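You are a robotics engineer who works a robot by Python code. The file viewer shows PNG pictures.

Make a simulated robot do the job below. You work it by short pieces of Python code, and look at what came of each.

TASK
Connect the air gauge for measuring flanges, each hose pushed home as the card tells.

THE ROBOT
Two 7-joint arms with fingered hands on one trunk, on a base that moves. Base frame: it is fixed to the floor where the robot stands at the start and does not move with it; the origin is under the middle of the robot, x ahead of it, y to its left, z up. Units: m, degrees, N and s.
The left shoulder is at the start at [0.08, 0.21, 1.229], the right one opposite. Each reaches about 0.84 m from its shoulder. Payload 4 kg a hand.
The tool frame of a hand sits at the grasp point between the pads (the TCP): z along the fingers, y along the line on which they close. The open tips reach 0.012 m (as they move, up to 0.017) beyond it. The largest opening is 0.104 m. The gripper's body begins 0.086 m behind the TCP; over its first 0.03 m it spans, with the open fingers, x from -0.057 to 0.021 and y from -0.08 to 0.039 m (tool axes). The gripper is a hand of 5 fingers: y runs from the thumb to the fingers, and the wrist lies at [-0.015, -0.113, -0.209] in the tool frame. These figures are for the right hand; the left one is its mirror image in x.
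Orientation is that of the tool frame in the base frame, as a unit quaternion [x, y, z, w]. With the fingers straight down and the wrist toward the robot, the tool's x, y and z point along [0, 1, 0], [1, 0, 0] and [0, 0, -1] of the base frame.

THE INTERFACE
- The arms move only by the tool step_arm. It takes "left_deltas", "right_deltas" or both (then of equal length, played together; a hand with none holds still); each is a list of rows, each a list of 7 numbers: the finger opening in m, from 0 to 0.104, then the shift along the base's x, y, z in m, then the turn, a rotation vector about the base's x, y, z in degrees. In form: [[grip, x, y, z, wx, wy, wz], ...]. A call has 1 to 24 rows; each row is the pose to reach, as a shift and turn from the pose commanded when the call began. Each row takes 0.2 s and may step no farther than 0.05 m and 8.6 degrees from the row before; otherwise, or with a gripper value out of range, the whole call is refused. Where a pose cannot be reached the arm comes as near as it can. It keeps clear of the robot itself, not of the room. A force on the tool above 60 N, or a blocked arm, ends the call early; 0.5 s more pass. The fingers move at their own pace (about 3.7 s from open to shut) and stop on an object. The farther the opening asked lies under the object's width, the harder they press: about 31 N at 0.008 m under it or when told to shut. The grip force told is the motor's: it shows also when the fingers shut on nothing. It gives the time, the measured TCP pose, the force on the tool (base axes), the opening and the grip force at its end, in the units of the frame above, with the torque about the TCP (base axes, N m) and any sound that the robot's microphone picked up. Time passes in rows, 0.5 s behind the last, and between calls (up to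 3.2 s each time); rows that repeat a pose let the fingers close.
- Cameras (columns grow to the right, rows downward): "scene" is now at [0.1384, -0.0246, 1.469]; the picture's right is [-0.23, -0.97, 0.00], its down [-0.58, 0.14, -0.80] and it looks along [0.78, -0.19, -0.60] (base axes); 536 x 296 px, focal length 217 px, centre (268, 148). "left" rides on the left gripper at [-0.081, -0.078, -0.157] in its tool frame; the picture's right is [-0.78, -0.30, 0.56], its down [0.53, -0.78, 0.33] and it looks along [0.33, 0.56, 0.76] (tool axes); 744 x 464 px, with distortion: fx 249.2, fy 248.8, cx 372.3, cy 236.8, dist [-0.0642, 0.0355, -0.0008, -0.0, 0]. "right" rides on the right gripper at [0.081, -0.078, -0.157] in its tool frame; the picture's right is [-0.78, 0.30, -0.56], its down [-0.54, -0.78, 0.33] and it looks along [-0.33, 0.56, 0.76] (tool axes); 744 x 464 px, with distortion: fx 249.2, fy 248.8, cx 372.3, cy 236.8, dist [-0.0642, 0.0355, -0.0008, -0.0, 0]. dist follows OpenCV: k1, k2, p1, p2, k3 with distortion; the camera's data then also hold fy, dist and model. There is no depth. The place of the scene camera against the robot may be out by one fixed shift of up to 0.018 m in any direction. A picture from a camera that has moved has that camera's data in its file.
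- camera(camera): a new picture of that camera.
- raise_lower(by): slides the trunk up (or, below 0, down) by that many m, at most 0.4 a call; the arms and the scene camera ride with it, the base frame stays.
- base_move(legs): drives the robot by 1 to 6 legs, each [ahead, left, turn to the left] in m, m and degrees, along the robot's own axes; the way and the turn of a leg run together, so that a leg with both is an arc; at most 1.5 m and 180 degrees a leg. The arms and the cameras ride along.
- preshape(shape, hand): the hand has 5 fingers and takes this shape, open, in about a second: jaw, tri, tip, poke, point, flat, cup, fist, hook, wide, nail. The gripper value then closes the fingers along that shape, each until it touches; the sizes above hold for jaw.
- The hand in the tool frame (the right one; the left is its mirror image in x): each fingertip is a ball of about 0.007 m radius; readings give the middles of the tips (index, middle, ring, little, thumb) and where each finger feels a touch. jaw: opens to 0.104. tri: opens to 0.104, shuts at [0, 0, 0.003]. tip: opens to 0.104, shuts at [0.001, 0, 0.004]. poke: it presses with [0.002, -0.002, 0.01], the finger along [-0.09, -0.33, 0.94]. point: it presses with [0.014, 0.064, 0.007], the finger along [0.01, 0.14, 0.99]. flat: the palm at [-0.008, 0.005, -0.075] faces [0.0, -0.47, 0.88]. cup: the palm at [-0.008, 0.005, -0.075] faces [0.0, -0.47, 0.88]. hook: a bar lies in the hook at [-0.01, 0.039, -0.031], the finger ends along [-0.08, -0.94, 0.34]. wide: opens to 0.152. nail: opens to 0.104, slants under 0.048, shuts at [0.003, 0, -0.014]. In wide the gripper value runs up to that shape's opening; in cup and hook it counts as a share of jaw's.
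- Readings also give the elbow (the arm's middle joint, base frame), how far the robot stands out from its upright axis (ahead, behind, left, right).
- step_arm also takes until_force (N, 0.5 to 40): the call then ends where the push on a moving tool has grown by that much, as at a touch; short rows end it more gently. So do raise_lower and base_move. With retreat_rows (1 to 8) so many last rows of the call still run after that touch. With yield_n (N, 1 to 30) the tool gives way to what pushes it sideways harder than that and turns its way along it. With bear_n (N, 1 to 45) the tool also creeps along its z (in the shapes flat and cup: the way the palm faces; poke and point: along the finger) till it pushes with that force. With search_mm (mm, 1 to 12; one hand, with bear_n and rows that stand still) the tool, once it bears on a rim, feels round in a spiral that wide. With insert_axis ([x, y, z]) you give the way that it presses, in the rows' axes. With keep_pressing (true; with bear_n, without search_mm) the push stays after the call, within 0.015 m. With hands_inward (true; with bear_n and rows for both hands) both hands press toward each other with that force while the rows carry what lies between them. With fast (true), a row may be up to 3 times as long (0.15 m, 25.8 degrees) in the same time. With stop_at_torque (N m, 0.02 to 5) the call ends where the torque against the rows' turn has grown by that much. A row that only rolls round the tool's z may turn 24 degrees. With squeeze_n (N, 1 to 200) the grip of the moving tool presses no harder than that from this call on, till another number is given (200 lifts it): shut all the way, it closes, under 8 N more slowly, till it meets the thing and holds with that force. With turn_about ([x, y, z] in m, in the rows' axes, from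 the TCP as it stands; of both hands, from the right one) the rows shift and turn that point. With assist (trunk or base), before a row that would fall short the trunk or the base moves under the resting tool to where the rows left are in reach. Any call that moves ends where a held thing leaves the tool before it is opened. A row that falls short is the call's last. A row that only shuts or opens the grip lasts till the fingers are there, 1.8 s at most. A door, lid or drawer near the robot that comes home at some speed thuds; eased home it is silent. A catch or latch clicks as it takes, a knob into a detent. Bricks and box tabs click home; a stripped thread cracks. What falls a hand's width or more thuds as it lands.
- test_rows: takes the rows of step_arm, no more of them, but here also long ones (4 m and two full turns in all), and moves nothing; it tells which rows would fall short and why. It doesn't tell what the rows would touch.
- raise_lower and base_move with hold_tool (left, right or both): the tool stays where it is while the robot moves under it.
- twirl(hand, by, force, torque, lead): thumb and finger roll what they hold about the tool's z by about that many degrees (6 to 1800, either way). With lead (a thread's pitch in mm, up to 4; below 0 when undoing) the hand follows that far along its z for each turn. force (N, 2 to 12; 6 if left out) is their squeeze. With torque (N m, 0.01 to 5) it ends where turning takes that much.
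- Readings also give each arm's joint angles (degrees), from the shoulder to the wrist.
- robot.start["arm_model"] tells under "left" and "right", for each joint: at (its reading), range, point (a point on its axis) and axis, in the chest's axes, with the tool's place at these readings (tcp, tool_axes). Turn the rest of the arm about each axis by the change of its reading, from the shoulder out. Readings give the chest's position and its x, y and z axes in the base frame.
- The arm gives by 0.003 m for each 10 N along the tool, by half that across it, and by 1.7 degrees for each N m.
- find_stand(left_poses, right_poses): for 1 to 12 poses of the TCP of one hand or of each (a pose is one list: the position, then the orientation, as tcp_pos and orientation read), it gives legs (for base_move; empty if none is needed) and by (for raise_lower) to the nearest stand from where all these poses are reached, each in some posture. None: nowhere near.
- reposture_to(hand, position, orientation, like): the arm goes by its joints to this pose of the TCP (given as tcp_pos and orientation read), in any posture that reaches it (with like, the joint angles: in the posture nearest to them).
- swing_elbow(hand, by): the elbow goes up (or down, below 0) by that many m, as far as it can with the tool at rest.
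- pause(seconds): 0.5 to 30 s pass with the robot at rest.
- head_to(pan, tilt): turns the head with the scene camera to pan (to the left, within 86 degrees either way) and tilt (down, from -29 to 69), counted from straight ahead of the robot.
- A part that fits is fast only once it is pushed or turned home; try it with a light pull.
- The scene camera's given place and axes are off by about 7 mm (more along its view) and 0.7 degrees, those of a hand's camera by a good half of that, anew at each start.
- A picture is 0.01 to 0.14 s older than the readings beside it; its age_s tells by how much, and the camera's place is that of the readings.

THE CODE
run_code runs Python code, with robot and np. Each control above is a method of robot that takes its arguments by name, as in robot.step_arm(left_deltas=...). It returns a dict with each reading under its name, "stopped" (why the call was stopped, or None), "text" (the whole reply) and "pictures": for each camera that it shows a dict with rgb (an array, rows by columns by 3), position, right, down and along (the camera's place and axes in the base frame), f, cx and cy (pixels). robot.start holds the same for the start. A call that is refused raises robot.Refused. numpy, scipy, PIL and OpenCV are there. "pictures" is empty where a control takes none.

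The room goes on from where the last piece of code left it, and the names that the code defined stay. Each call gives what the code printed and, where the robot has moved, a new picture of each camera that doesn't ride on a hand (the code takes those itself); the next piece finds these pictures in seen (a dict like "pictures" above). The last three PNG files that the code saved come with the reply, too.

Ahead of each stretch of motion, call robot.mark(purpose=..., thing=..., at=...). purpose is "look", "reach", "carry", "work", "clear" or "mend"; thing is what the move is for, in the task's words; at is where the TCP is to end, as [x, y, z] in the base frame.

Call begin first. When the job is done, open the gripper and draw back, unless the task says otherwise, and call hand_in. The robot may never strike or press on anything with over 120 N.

Request:
begin()

```text
The code runs in /workdir/runs/start0.
time: 0.0
left_tcp_pos: [0.3919, 0.4098, 1.3035]
left_orientation: [0.707, 0.707, -0.002, -0.001]
left_force: [0.2, -0.3, -0.4]
left_torque: [-0.01, 0.01, -0.02]
left_opening: 0.1036
left_gripper_force: 0.0
left_shape: jaw
left_fingertips: [[-0.0057, 0.0578, 0.0022], [0.0112, 0.0594, 0.0042], [0.0272, 0.0599, 0.0004], [0.0434, 0.0566, -0.0203], [-0.0005, -0.0589, 0.0021]]
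left_joint angles: [79.7, 100.8, -33.4, 87.1, 91.7, -110.2, 12.5]
left_elbow: [0.1195, 0.5054, 1.2672]
right_tcp_pos: [0.482, -0.3439, 1.309]
right_orientation: [0.708, 0.707, 0.0, -0.001]
right_force: [-0.1, -0.4, 0.0]
right_torque: [0.0, 0.0, 0.01]
right_opening: 0.1035
right_gripper_force: 0.0
right_shape: jaw
right_fingertips: [[0.0066, 0.0579, 0.0028], [-0.0112, 0.0584, 0.0038], [-0.0289, 0.0589, 0.0], [-0.0426, 0.0566, -0.0196], [0.0004, -0.059, 0.0021]]
right_joint angles: [54.1, 99.7, -31.1, 79.8, 71.1, -115.3, 17.5]
right_elbow: [0.2504, -0.4608, 1.2634]
trunk travel left (down, up): [-0.604, 0.236]
robot x, y, heading: [-0.0008, 0.0007, 0.2]
stands out: [0.558, 0.27, 0.561, 0.528]
chest position: [0.0017, 0.0008, 1.2291]
chest axes: [[1.0, 0.0, -0.0021], [0.0, 1.0, -0.0002], [0.0021, 0.0002, 1.0]]
head pan, tilt: [-13.4, 36.6]
at 0 s; pictures: scene
```

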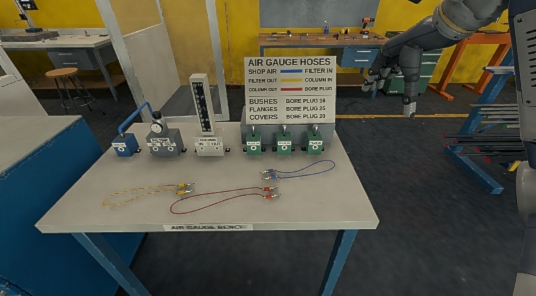

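```python
import numpy as np, cv2
from PIL import Image
print(robot.start.keys())
p=robot.start['pictures']['scene']
print({k:v for k,v in p.items() if k!='rgb'})
def save(rgb,name,box=None,s=1):
    a=np.asarray(rgb).astype(np.uint8)
    if box is not None:
        x0,y0,x1,y1=box; a=a[y0:y1,x0:x1]
    a=cv2.resize(a,None,fx=s,fy=s,interpolation=cv2.INTER_CUBIC)
    Image.fromarray(a).save(name)
save(p['rgb'],'a.png',(90,40,360,240),5)
for c in ('left','right'):
    r=robot.camera(camera=c)
    q=r['pictures'][c]
    print({k:v for k,v in q.items() if k!='rgb'})
    save(q['rgb'],c+'.png',None,1.5)
print(robot.start['arm_model'])
```

```text
dict_keys(['stopped', 'text', 'time', 'left_tcp_pos', 'left_orientation', 'left_force', 'left_torque', 'left_opening', 'left_gripper_force', 'left_shape', 'left_fingertips', 'left_joint angles', 'left_elbow', 'right_tcp_pos', 'right_orientation', 'right_force', 'right_torque', 'right_opening', 'right_gripper_force', 'right_shape', 'right_fingertips', 'right_joint angles', 'right_elbow', 'trunk travel left (down, up)', 'robot x, y, heading', 'stands out', 'chest position', 'chest axes', 'head pan, tilt', 'pictures', 'arm_model'])
{'position': array([ 0.1384, -0.0246,  1.469 ]), 'right': array([-2.310e-01, -9.729e-01,  7.000e-04]), 'down': array([-0.5819,  0.1376, -0.8016]), 'along': array([ 0.7798, -0.1856, -0.5979]), 'f': 216.7, 'cx': 268.0, 'cy': 148.0, 'age_s': 0.037}
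{'position': array([0.3154, 0.3279, 1.4606]), 'right': array([-0.2981, -0.7755, -0.5565]), 'down': array([-0.7772,  0.5357, -0.3301]), 'along': array([ 0.5541,  0.3341, -0.7624]), 'f': 249.2, 'cx': 372.3, 'cy': 236.8, 'fy': 248.8, 'dist': array([-0.0642,  0.0355, -0.0008, -0.    ,  0.    ]), 'model': 'radial', 'age_s': 0.031}
{'position': array([ 0.4048, -0.2632,  1.4656]), 'right': array([ 0.2956, -0.7763,  0.5568]), 'down': array([-0.7776, -0.534 , -0.3317]), 'along': array([ 0.5548, -0.3349, -0.7615]), 'f': 249.2, 'cx': 372.3, 'cy': 236.8, 'fy': 248.8, 'dist': array([-0.0642,  0.0355, -0.0008, -0.    ,  0.    ]), 'model': 'radial', 'age_s': 0.027}
{'left': {'at': [79.73, 100.84, -33.44, 87.11, 91.65, -110.24, 12.54], 'range': [[-107.0, 107.0], [-66.0, 124.0], [-147.0, 147.0], [2.0, 147.0], [-164.0, 164.0], [-115.0, 115.0], [-172.0, 172.0]], 'point': [[0.0772, 0.2097, 0.0703], [0.0774, 0.2097, 0.0003], [0.0931, 0.2967, 0.0173], [0.1196, 0.5047, 0.0405], [0.1666, 0.4656, 0.1171], [0.2728, 0.424, 0.2863], [0.3151, 0.424, 0.2305]], 'axis': [[-0.0021, -0.0002, 1.0], [0.984, -0.1783, 0.0021], [-0.1747, -0.9664, -0.1886], [0.8407, -0.0467, -0.5394], [-0.5206, 0.2038, -0.8291], [-0.1728, -0.9761, -0.1314], [-0.6043, -0.0003, 0.7967]], 'slides': [False, False, False, False, False, False, False], 'tcp': [0.3869, 0.4091, 0.0774], 'tool_axes': [[-0.0001, 1.0, 0.0003], [1.0, 0.0001, 0.0032], [0.0032, 0.0003, -1.0]]}, 'right': {'at': [54.09, 99.74, -31.08, 79.82, 71.06, -115.32, 17.54], 'range': [[-107.0, 107.0], [-66.0, 124.0], [-147.0, 147.0], [2.0, 147.0], [-164.0, 164.0], [-115.0, 115.0], [-172.0, 172.0]], 'point': [[0.0772, -0.2103, 0.0702], [0.0774, -0.2103, 0.0002], [0.1294, -0.2821, 0.0155], [0.2441, -0.4582, 0.0344], [0.275, -0.4148, 0.1167], [0.3623, -0.3593, 0.2925], [0.4046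, -0.3592, 0.2368]], 'axis': [[0.0021, 0.0002, -1.0], [-0.8099, -0.5866, -0.0019], [0.5777, -0.7983, 0.1702], [-0.746, -0.4318, 0.507], [0.4281, 0.2723, 0.8617], [0.2403, -0.9535, 0.1818], [0.6044, 0.0004, -0.7967]], 'slides': [False, False, False, False, False, False, False], 'tcp': [0.4765, -0.3442, 0.0837], 'tool_axes': [[-0.0002, 1.0, 0.0003], [1.0, 0.0002, 0.0033], [0.0033, 0.0003, -1.0]]}}
at 0 s; pictures: a.png, left.png, right.png
```

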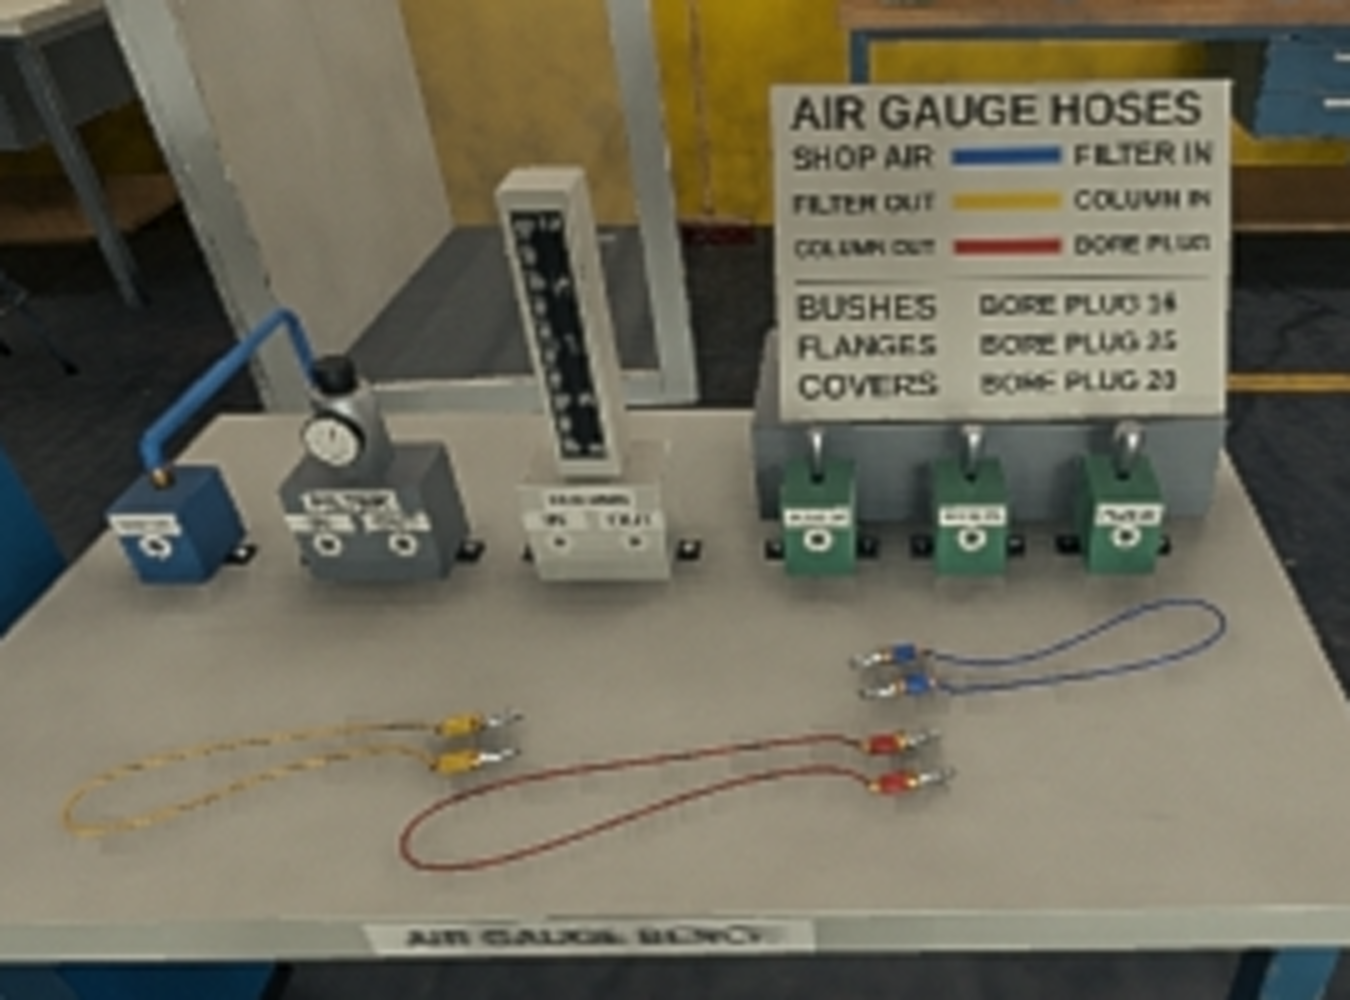

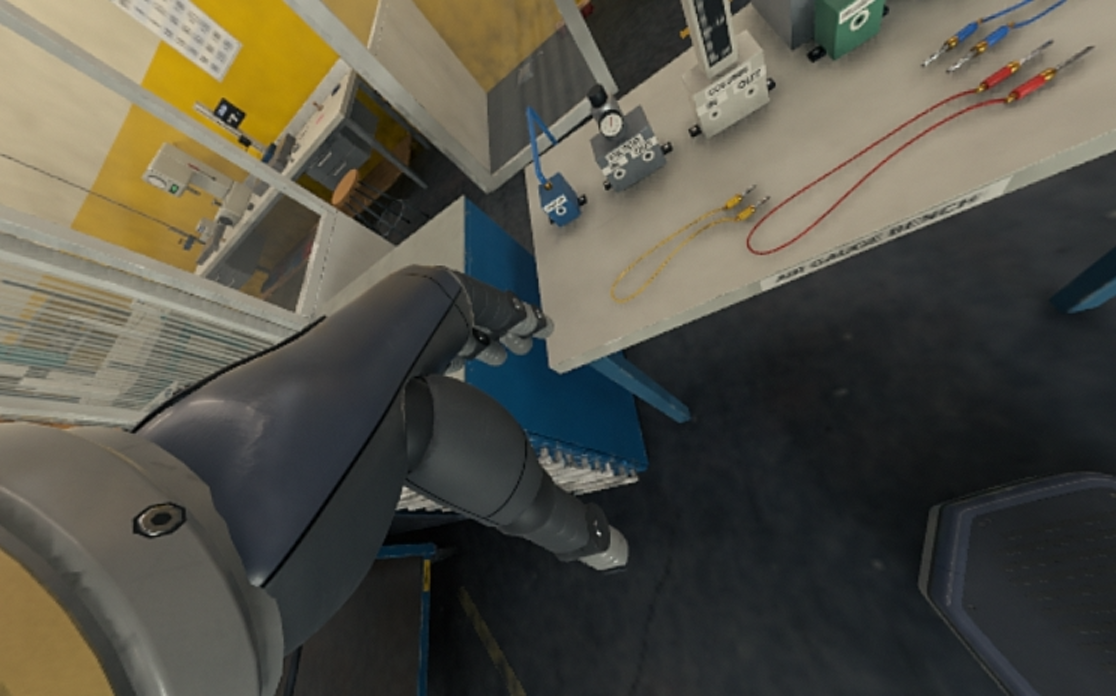

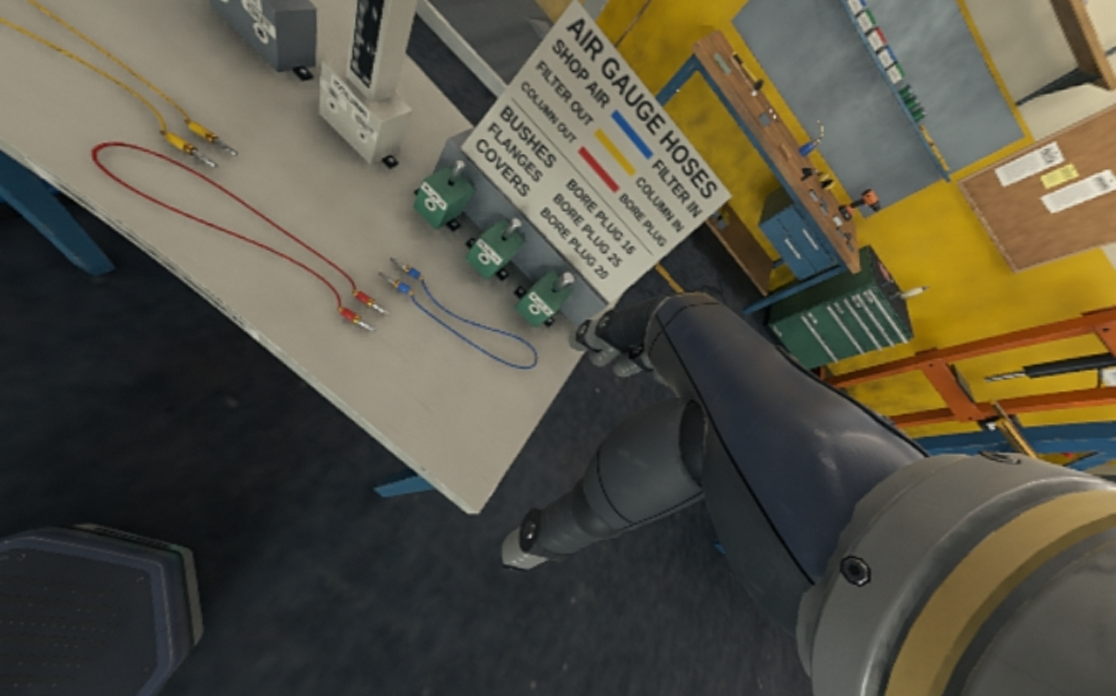

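```python
from scipy.spatial.transform import Rotation as R
def ray(p,u,v):
    if 'dist' in p:
        K=np.array([[p['f'],0,p['cx']],[0,p['fy'],p['cy']],[0,0,1.]])
        xy=cv2.undistortPointsIter(np.array([[[u,v]]],float),K,np.array(p['dist'],float),None,None,(3,100,1e-9))[0,0]
    else: xy=[(u-p['cx'])/p['f'],(v-p['cy'])/p['f']]
    d=xy[0]*np.array(p['right'])+xy[1]*np.array(p['down'])+np.array(p['along'])
    return np.array(p['position'],float),d/np.linalg.norm(d)
def proj(p,X):
    X=np.atleast_2d(np.array(X,float))-np.array(p['position'])
    c=np.stack([X@p['right'],X@p['down'],X@p['along']],1)
    x=c[:,0]/c[:,2];y=c[:,1]/c[:,2]
    if 'dist' in p:
        k1,k2,p1,p2,k3=p['dist'];r2=x*x+y*y;g=1+k1*r2+k2*r2*r2+k3*r2**3
        x,y=x*g+2*p1*x*y+p2*(r2+2*x*x),y*g+p1*(r2+2*y*y)+2*p2*x*y
        return np.stack([p['cx']+p['f']*x,p['cy']+p['fy']*y],1)
    return np.stack([p['cx']+p['f']*x,p['cy']+p['f']*y],1)
def tri(obs):
    A=np.zeros((3,3));b=np.zeros(3);rs=[]
    for p,u,v in obs:
        o,d=ray(p,u,v);M=np.eye(3)-np.outer(d,d);A+=M;b+=M@o;rs.append((o,M))
    X=np.linalg.solve(A,b)
    return X,[float(np.linalg.norm(M@(X-o))) for o,M in rs]
def onz(p,u,v,z):
    o,d=ray(p,u,v);return o+d*(z-o[2])/d[2]
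def avgpic(c,n=6):
    qs=[robot.camera(camera=c)['pictures'][c] for i in range(n)]
    q=dict(qs[-1]);q['rgb']=np.mean([np.asarray(x['rgb'],float) for x in qs],0);return q
def zoom(p,name,box,s,step=10,pts=None,gain=1.0):
    x0,y0,x1,y1=box
    a=np.clip(np.asarray(p['rgb'],float)*gain,0,255)[y0:y1,x0:x1].astype(np.float32)
    a=np.clip(cv2.resize(a,None,fx=s,fy=s,interpolation=cv2.INTER_CUBIC),0,255).astype(np.uint8).copy()
    for x in range((x0//step+1)*step,x1,step):
        X=int((x-x0+.5)*s);cv2.line(a,(X,0),(X,8),(255,0,255),1);cv2.putText(a,str(x),(X-12,20),0,.38,(255,0,255),1)
    for y in range((y0//step+1)*step,y1,step):
        Y=int((y-y0+.5)*s);cv2.line(a,(0,Y),(8,Y),(255,0,255),1);cv2.putText(a,str(y),(10,Y+4),0,.38,(255,0,255),1)
    for x in range((x0//step+1)*step,x1,step):
        for y in range((y0//step+1)*step,y1,step):
            cv2.circle(a,(int((x-x0+.5)*s),int((y-y0+.5)*s)),1,(255,0,255),-1)
    if pts is not None:
        for u,v in pts:
            cv2.drawMarker(a,(int((u-x0+.5)*s),int((v-y0+.5)*s)),(0,255,0),cv2.MARKER_CROSS,9,1)
    Image.fromarray(a).save(name)
S0=avgpic('scene');L0=avgpic('left');R0=avgpic('right')
zoom(S0,'a.png',(230,110,350,210),10)
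zoom(R0,'b.png',(220,100,400,260),7)
zoom(L0,'c.png',(340,0,744,220),3.5,20)
print(robot.camera(camera='scene')['text'])
```

```text
taken
at 0 s; pictures: a.png, b.png, c.png
```

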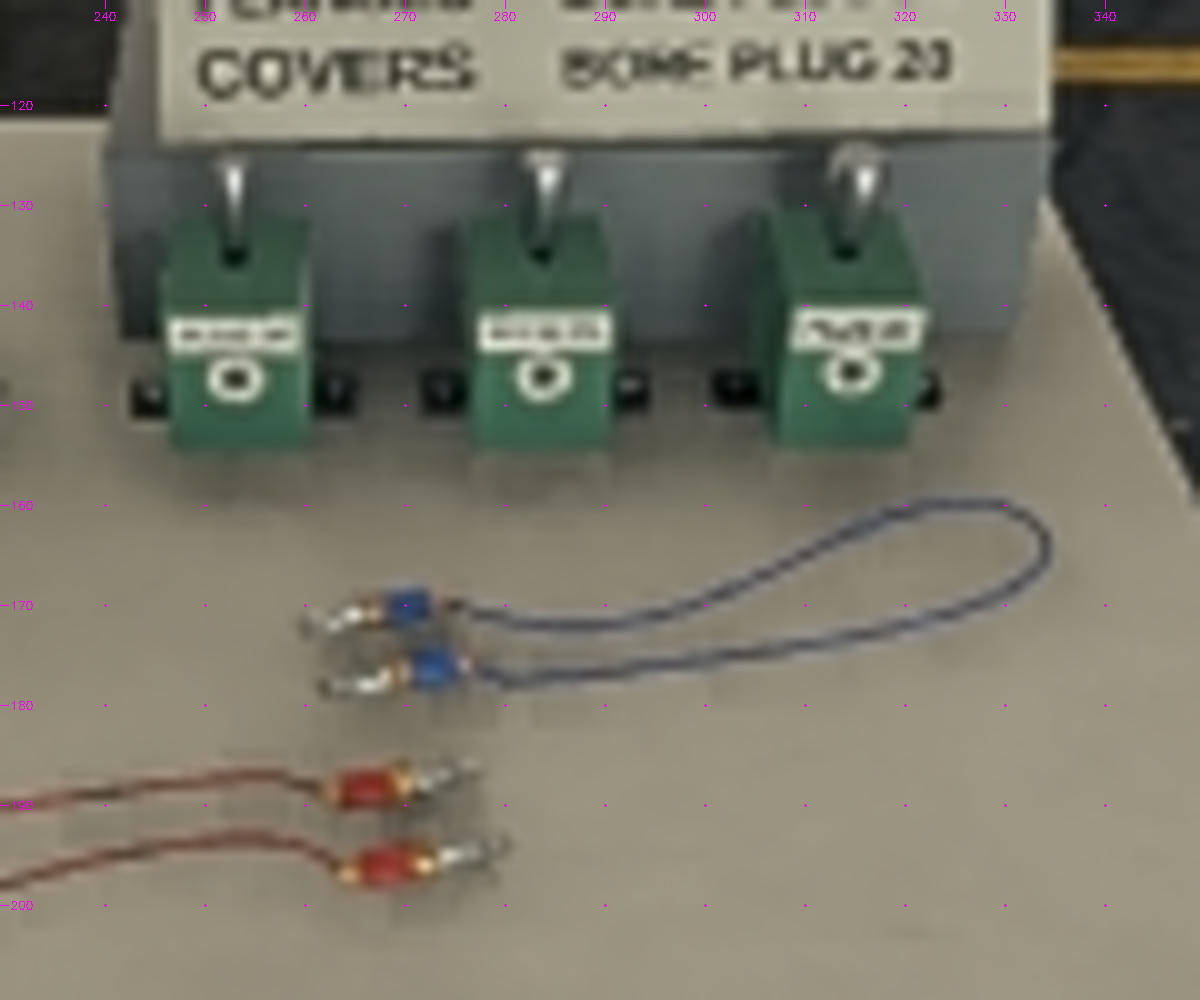

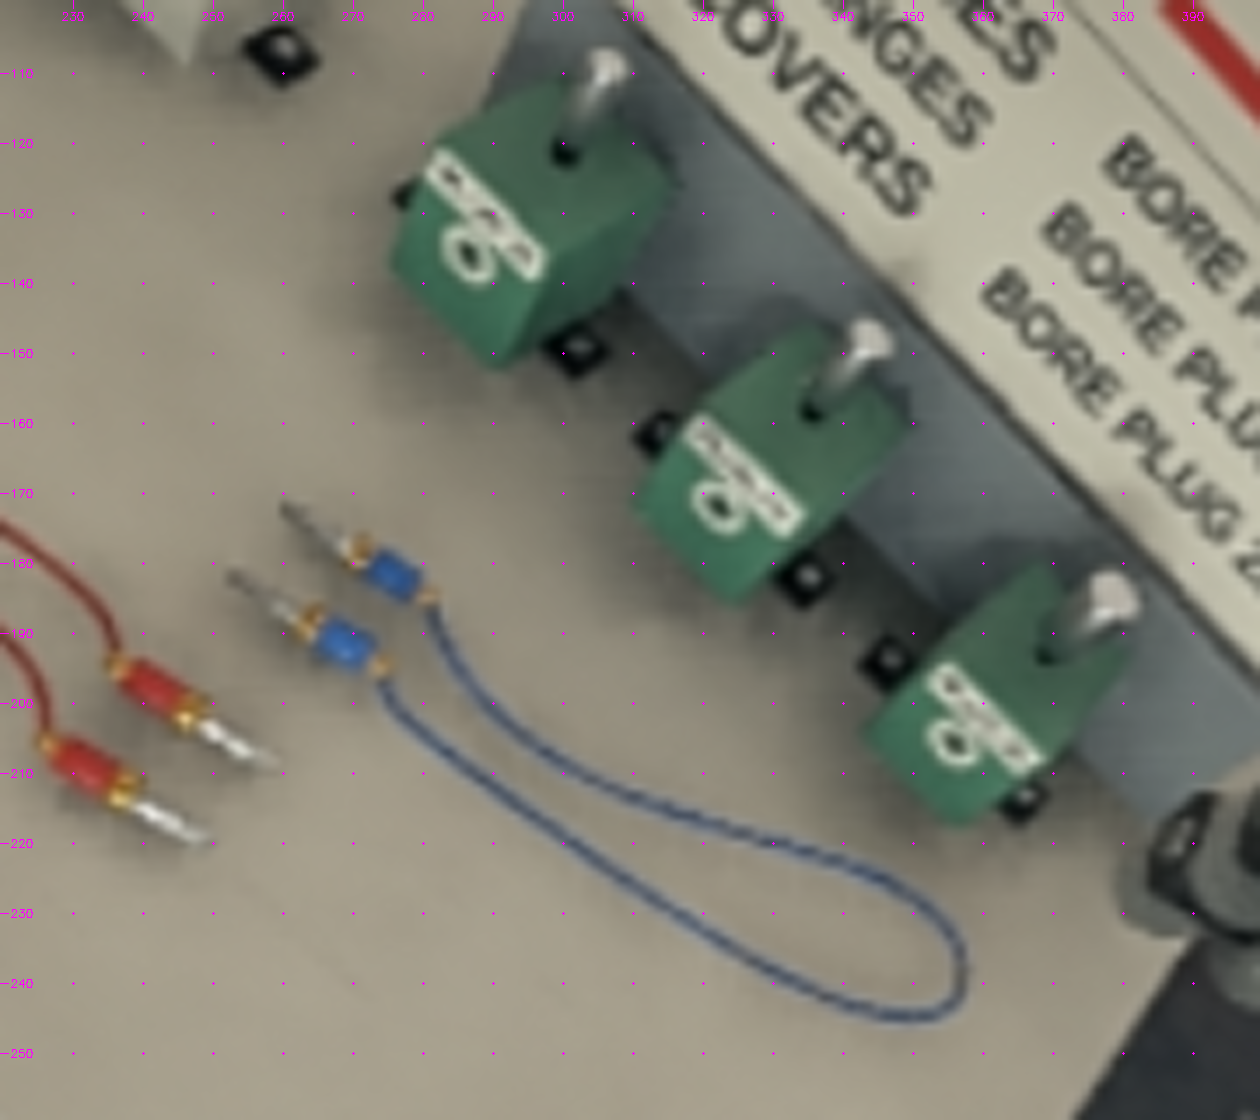

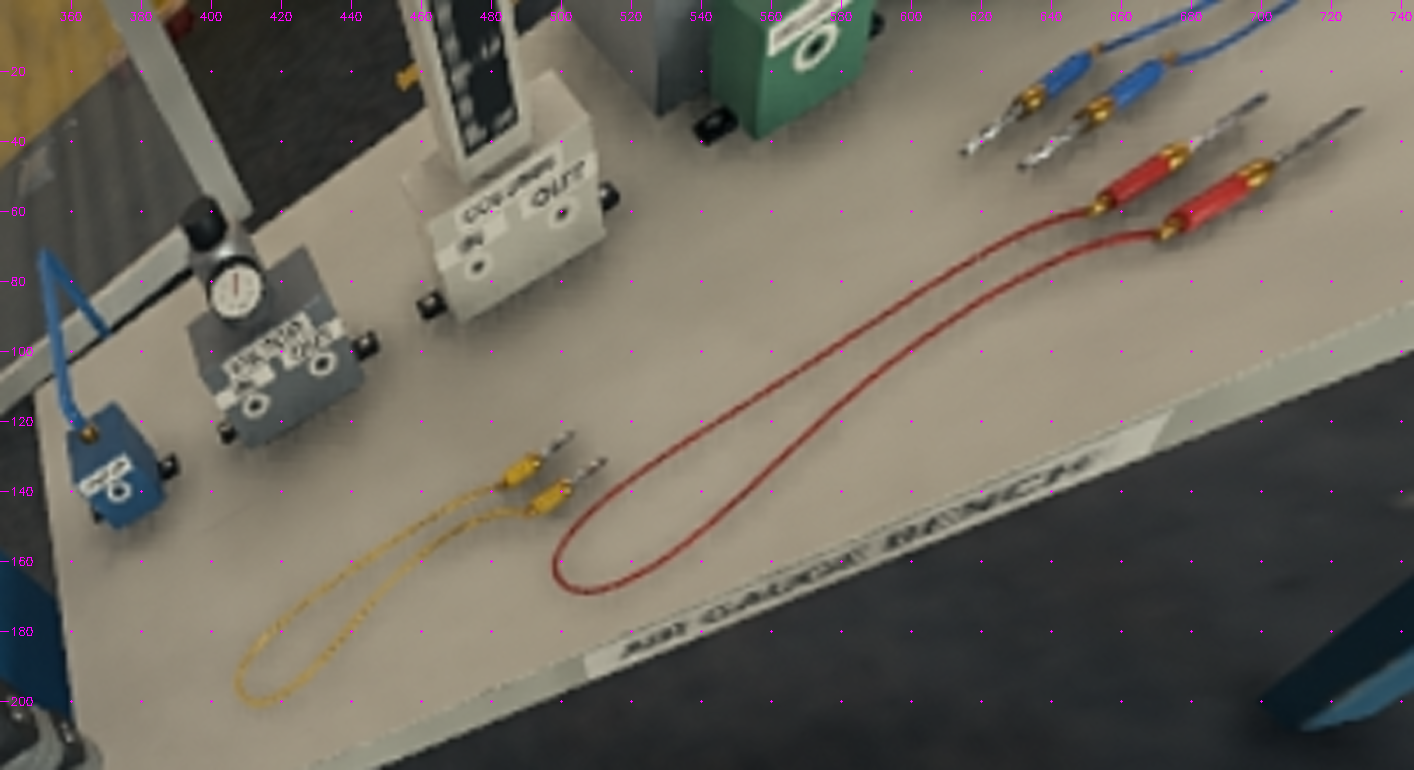

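```python
zoom(S0,'a.png',(100,120,235,220),10)
zoom(R0,'b.png',(90,0,280,130),7)
zoom(L0,'c.png',(355,40,530,160),8)
```

```text
at 0 s; pictures: a.png, b.png, c.png
```

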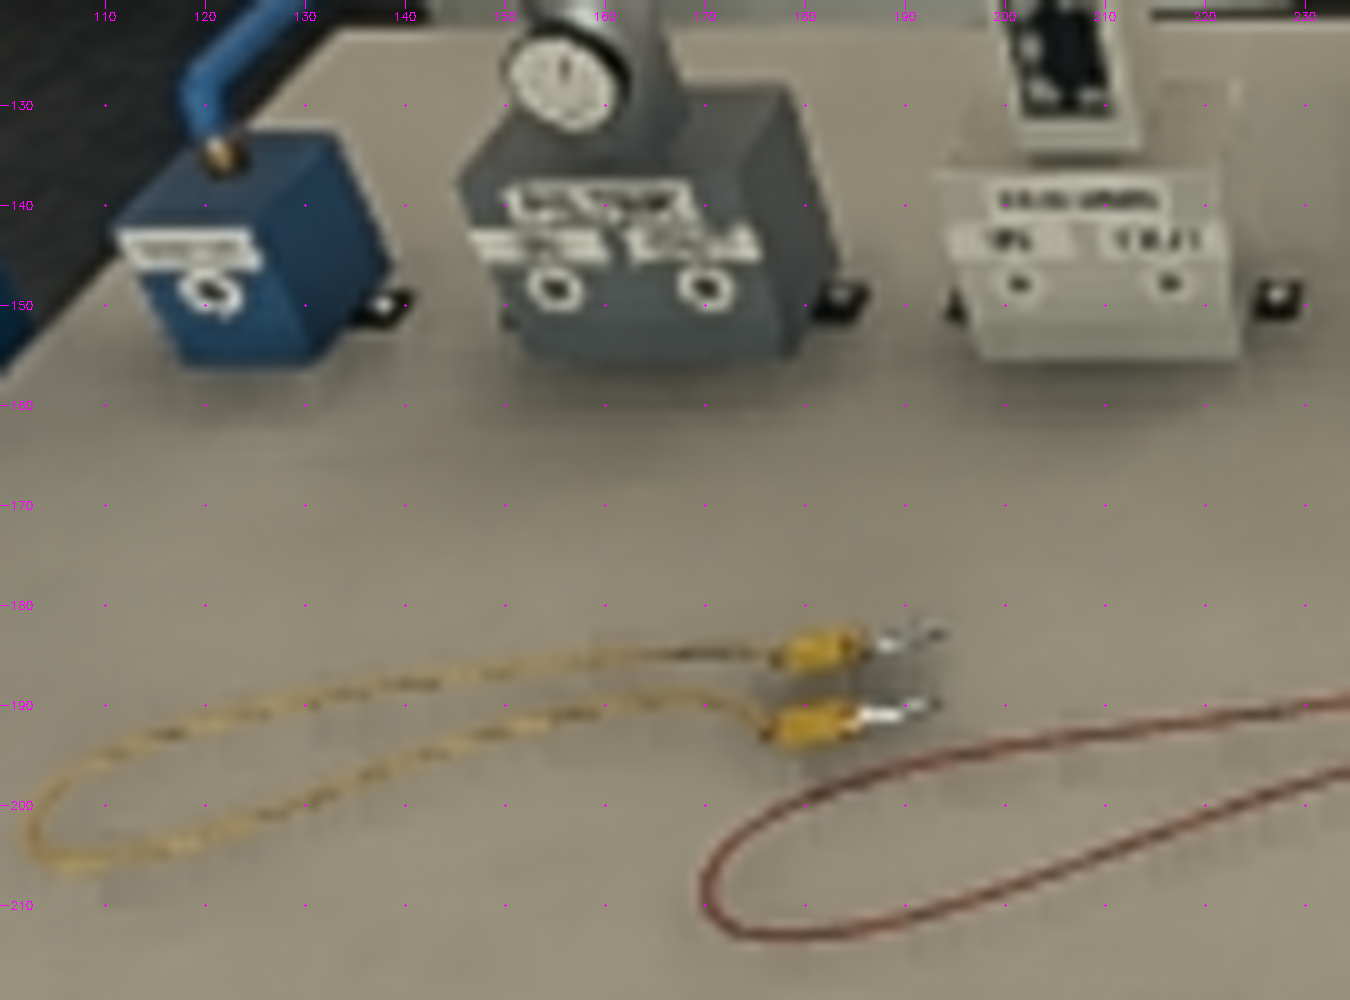

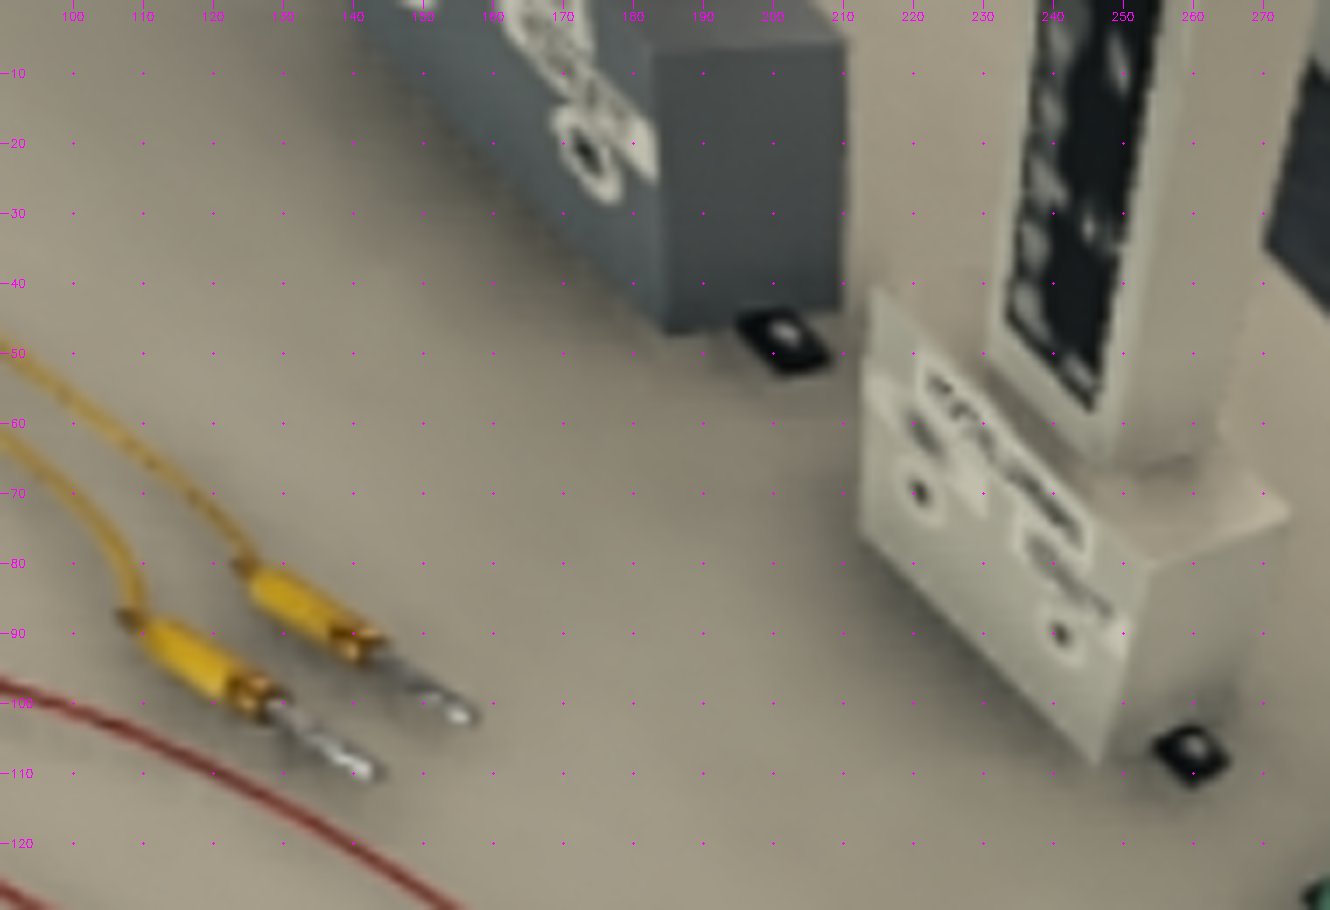

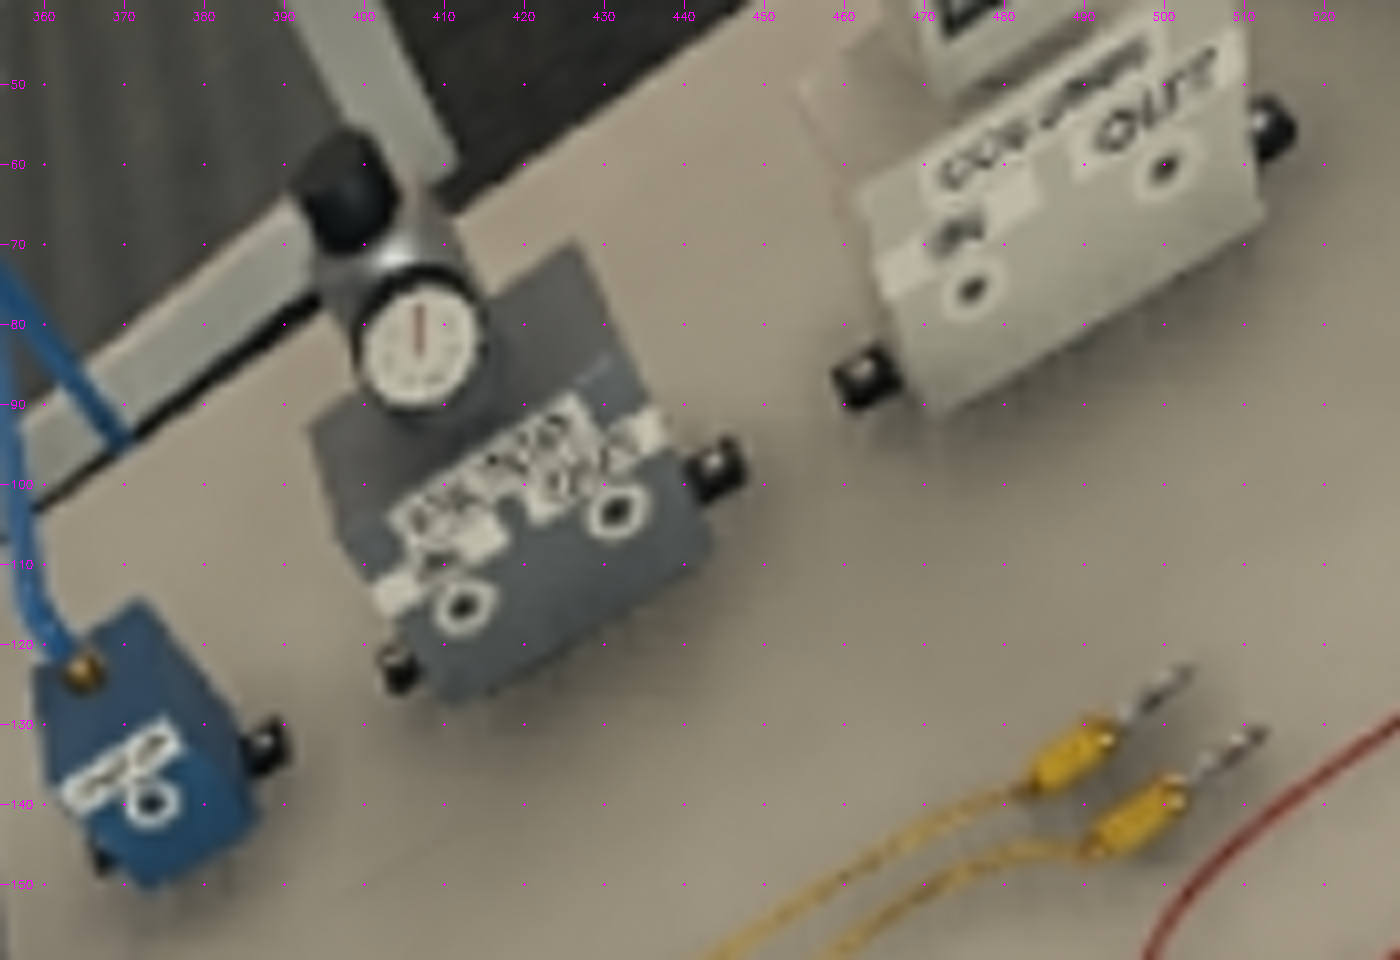

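```python
obs={
'shop':[(S0,120.6,148.6),(L0,373.4,139.9)],
'fin':[(S0,155.1,148.3),(L0,412.4,115.3)],
'fout':[(S0,170.1,148.2),(L0,431.5,103.2),(R0,173.4,21.3)],
'cin':[(S0,201.4,147.8),(L0,476,75.6),(R0,221,70)],
'cout':[(S0,216.5,147.7),(L0,500,60.4),(R0,241.2,90.2)],
'p1':[(S0,253.1,147.3),(L0,572.3,12.7),(R0,286.5,135.9)],
'p2':[(S0,283.8,147),(R0,322.3,171.9)],
'p3':[(S0,314.6,146.7),(R0,356,205.7)],
'y1tip':[(S0,194,182.8),(L0,503.6,122.8),(R0,157.7,102.6)],
'y1back':[(S0,177,185.3),(L0,482.5,138.3),(R0,124,80.3)],
'y2tip':[(S0,193.7,189.8),(L0,512.5,130.8),(R0,144.3,110.4)],
'y2back':[(S0,176,192.7),(L0,490.5,146),(R0,107.7,87.6)],
'r1tip':[(S0,277.6,186.2),(L0,701.4,27),(R0,258.6,208.8)],
'r1back':[(S0,262.4,188.8),(L0,652.5,59.5),(R0,236.2,194.4)],
'r2tip':[(S0,280.5,194),(L0,728.6,30.8),(R0,249.5,219.8)],
'r2back':[(S0,264,196.9),(L0,672,66),(R0,226.2,205.7)],
'b1tip':[(S0,259.6,172.3),(L0,614.5,43.3),(R0,259.7,172)],
'b1back':[(S0,274.8,170),(L0,653.3,13.4),(R0,281,185)],
'b2tip':[(S0,261.3,178.3),(L0,631,47.3),(R0,252.2,181.7)],
'b2back':[(S0,276.2,175.9),(L0,673.8,16.4),(R0,274,194.8)],
'colcorner':[(S0,223.4,155.3),(L0,512.5,66.5),(R0,246.5,108.7)],
}
P={}
for k,o in obs.items():
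    X,e=tri(o);P[k]=X;print(k,X.round(4),np.round(e,4))
    if len(o)==3: print('    LR',tri(o[1:])[0].round(4))
for uv in [(36,224),(379,222),(133,122),(333,128)]:
    print(onz(S0,*uv,0.905))
```

```text
shop [1.0554 0.4356 0.896 ] [0.0137 0.0137]
fin [1.0191 0.2845 0.8982] [0.0138 0.0138]
fout [1.026  0.2188 0.8857] [0.0177 0.0122 0.0058]
    LR [1.0269 0.2128 0.895 ]
cin [0.9933 0.0787 0.8867] [0.0171 0.0117 0.0058]
    LR [0.9943 0.0732 0.8956]
cout [0.9785 0.0117 0.8868] [0.0172 0.0115 0.006 ]
    LR [0.9792 0.0067 0.8962]
p1 [ 0.9402 -0.1513  0.8888] [0.0168 0.011  0.0061]
    LR [ 0.9403 -0.1548  0.8989]
p2 [ 0.9586 -0.2963  0.8369] [0.0046 0.0046]
p3 [ 0.9305 -0.4475  0.8324] [0.0042 0.0042]
y1tip [0.815  0.1119 0.8474] [0.0184 0.0121 0.0069]
    LR [0.8173 0.1054 0.8572]
y1back [0.8132 0.1765 0.8494] [0.0175 0.0114 0.0067]
    LR [0.8156 0.1699 0.8586]
y2tip [0.7763 0.1118 0.8469] [0.0179 0.0113 0.0073]
    LR [0.7789 0.1054 0.8564]
y2back [0.7739 0.1761 0.8496] [0.0178 0.0118 0.0067]
    LR [0.7768 0.1692 0.8588]
r1tip [ 0.7141 -0.2077  0.8521] [0.0171 0.0108 0.0073]
    LR [ 0.7154 -0.2114  0.8635]
r1back [ 0.7158 -0.1466  0.8502] [0.0165 0.0103 0.0074]
    LR [ 0.7174 -0.1506  0.8609]
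r2tip [ 0.6744 -0.2071  0.852 ] [0.0174 0.0109 0.008 ]
    LR [ 0.6761 -0.2102  0.8644]
r2back [ 0.6767 -0.1453  0.8491] [0.0176 0.0112 0.0076]
    LR [ 0.6788 -0.15    0.8601]
b1tip [ 0.812  -0.1541  0.8489] [0.0167 0.0109 0.0064]
    LR [ 0.8127 -0.1573  0.8601]
b1back [ 0.8131 -0.2187  0.85  ] [0.018  0.0114 0.0075]
    LR [ 0.8133 -0.2198  0.8637]
b2tip [ 0.7734 -0.1548  0.8501] [0.017  0.0112 0.0064]
    LR [ 0.7745 -0.159   0.8608]
b2back [ 0.7738 -0.2175  0.8513] [0.0181 0.0114 0.0076]
    LR [ 0.7746 -0.2206  0.8636]
colcorner [ 0.9712 -0.0149  0.8453] [0.0192 0.0121 0.0075]
    LR [ 0.9721 -0.0203  0.856 ]
[0.66601663 0.55508485 0.905     ]
[ 0.43795949 -0.43692016  0.905     ]
[1.2542791  0.42914026 0.905     ]
[ 0.96141267 -0.55243336  0.905     ]
at 0 s; pictures: none, as the robot has not moved
```

```python
from scipy.optimize import least_squares
def corr(p,c):
    # c: 3 shift in camera axes, 3 rotvec (rad) in camera axes
    q=dict(p);M=np.stack([p['right'],p['down'],p['along']],1).astype(float)
    U,_,Vt=np.linalg.svd(M);M=U@Vt
    q['position']=np.array(p['position'])+M@c[:3]
    M2=M@R.from_rotvec(c[3:]).as_matrix()
    q['right'],q['down'],q['along']=M2[:,0],M2[:,1],M2[:,2];return q
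S0['cam']='scene';L0['cam']='left';R0['cam']='right'
keys=list(obs)
def res(x):
    C={'scene':x[:6],'left':x[6:12],'right':x[12:18]}
    Q={k:corr(p,C[k]) for k,p in (('scene',S0),('left',L0),('right',R0))}
    r=list(x[:3]/0.012)+list(x[3:6]/np.radians(.5))
    for o in (6,12): r+=list(x[o:o+3]/0.003)+list(x[o+3:o+6]/np.radians(.3))
    for i,k in enumerate(keys):
        X=x[18+3*i:21+3*i]
        for p,u,v in obs[k]:
            r+=list((proj(Q[p['cam']],X)[0]-[u,v])/(0.2 if i<8 else 0.5))
    zs=x[20:18+24:3];r+=list((zs-zs.mean())/0.0005)
    zs=x[18+24+2:18+60:3];r+=list((zs-zs.mean())/0.001)
    return np.array(r)
x0=np.concatenate([np.zeros(18)]+[P[k] for k in keys])
s=least_squares(res,x0);x=s.x
print(s.cost)
CAL={'scene':x[:6].copy(),'left':x[6:12].copy(),'right':x[12:18].copy()}
for k,c in CAL.items():print(k,c[:3].round(4),np.degrees(c[3:]).round(2))
for i,k in enumerate(keys):P[k]=x[18+3*i:21+3*i].copy();print(k,P[k].round(4))
S0c,L0c,R0c=corr(S0,CAL['scene']),corr(L0,CAL['left']),corr(R0,CAL['right'])
Sk=np.array([P[k] for k in keys[:8]]);d=np.linalg.svd(Sk[:,:2]-Sk[:,:2].mean(0))[2][0];d*=np.sign(d[1])
tl=np.array([d[0],d[1],0]);nn=np.array([d[1],-d[0],0]);print(nn,np.degrees(np.arctan2(nn[1],nn[0])))
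print((Sk@nn).round(4),(Sk@tl).round(4))
zt=P['colcorner'][2]
for uv in [(35,225),(379,222),(133,122)]:
    X=onz(S0c,*uv,zt);print(X.round(3),X@nn,X@tl)
save(S0['rgb'],'a.png',None,2.5)
zoom(L0,'b.png',(590,0,744,90),9)
zoom(R0,'c.png',(0,250,400,464),3,20,gain=2)
```

```text
16.955473244407425
scene [ 0.0153 -0.0178  0.0077] [ 0.25 -0.53  0.13]
left [ 0.0004 -0.0003  0.0042] [-0.21 -0.1   0.02]
right [ 0.0004  0.0015 -0.0039] [0.09 0.02 0.08]
shop [1.0789 0.4388 0.8917]
fin [1.0447 0.2848 0.8917]
fout [1.0294 0.2175 0.892 ]
cin [0.9978 0.0774 0.8918]
cout [0.9832 0.0106 0.8917]
p1 [ 0.9465 -0.1527  0.8919]
p2 [ 0.9159 -0.2905  0.8918]
p3 [ 0.8856 -0.4283  0.8918]
y1tip [0.8184 0.1097 0.8545]
y1back [0.8171 0.1748 0.8553]
y2tip [0.7796 0.1096 0.8544]
y2back [0.7779 0.1743 0.8554]
r1tip [ 0.7194 -0.2101  0.8553]
r1back [ 0.7205 -0.148   0.8547]
r2tip [ 0.6796 -0.2095  0.8556]
r2back [ 0.6812 -0.147   0.8545]
b1tip [ 0.8166 -0.1546  0.8542]
b1back [ 0.8186 -0.2191  0.8547]
b2tip [ 0.7783 -0.1562  0.8546]
b2back [ 0.7793 -0.2195  0.8551]
colcorner [ 0.9764 -0.0164  0.8504]
[ 0.97596924 -0.21790834  0.        ] -12.586209431007536
[0.9574 0.9575 0.9573 0.9569 0.9573 0.957  0.9572 0.9576] [ 0.6634  0.5056  0.4366  0.293   0.2246  0.0572 -0.0839 -0.2251]
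[0.742 0.619 0.85 ] 0.5896081891718444 0.7656533605286482
[ 0.491 -0.496  0.85 ] 0.5873801205253686 -0.37726134402726136
[1.416 0.482 0.85 ] 1.2771813329430197 0.7795369718586443
at 0 s; pictures: a.png, b.png, c.png
```

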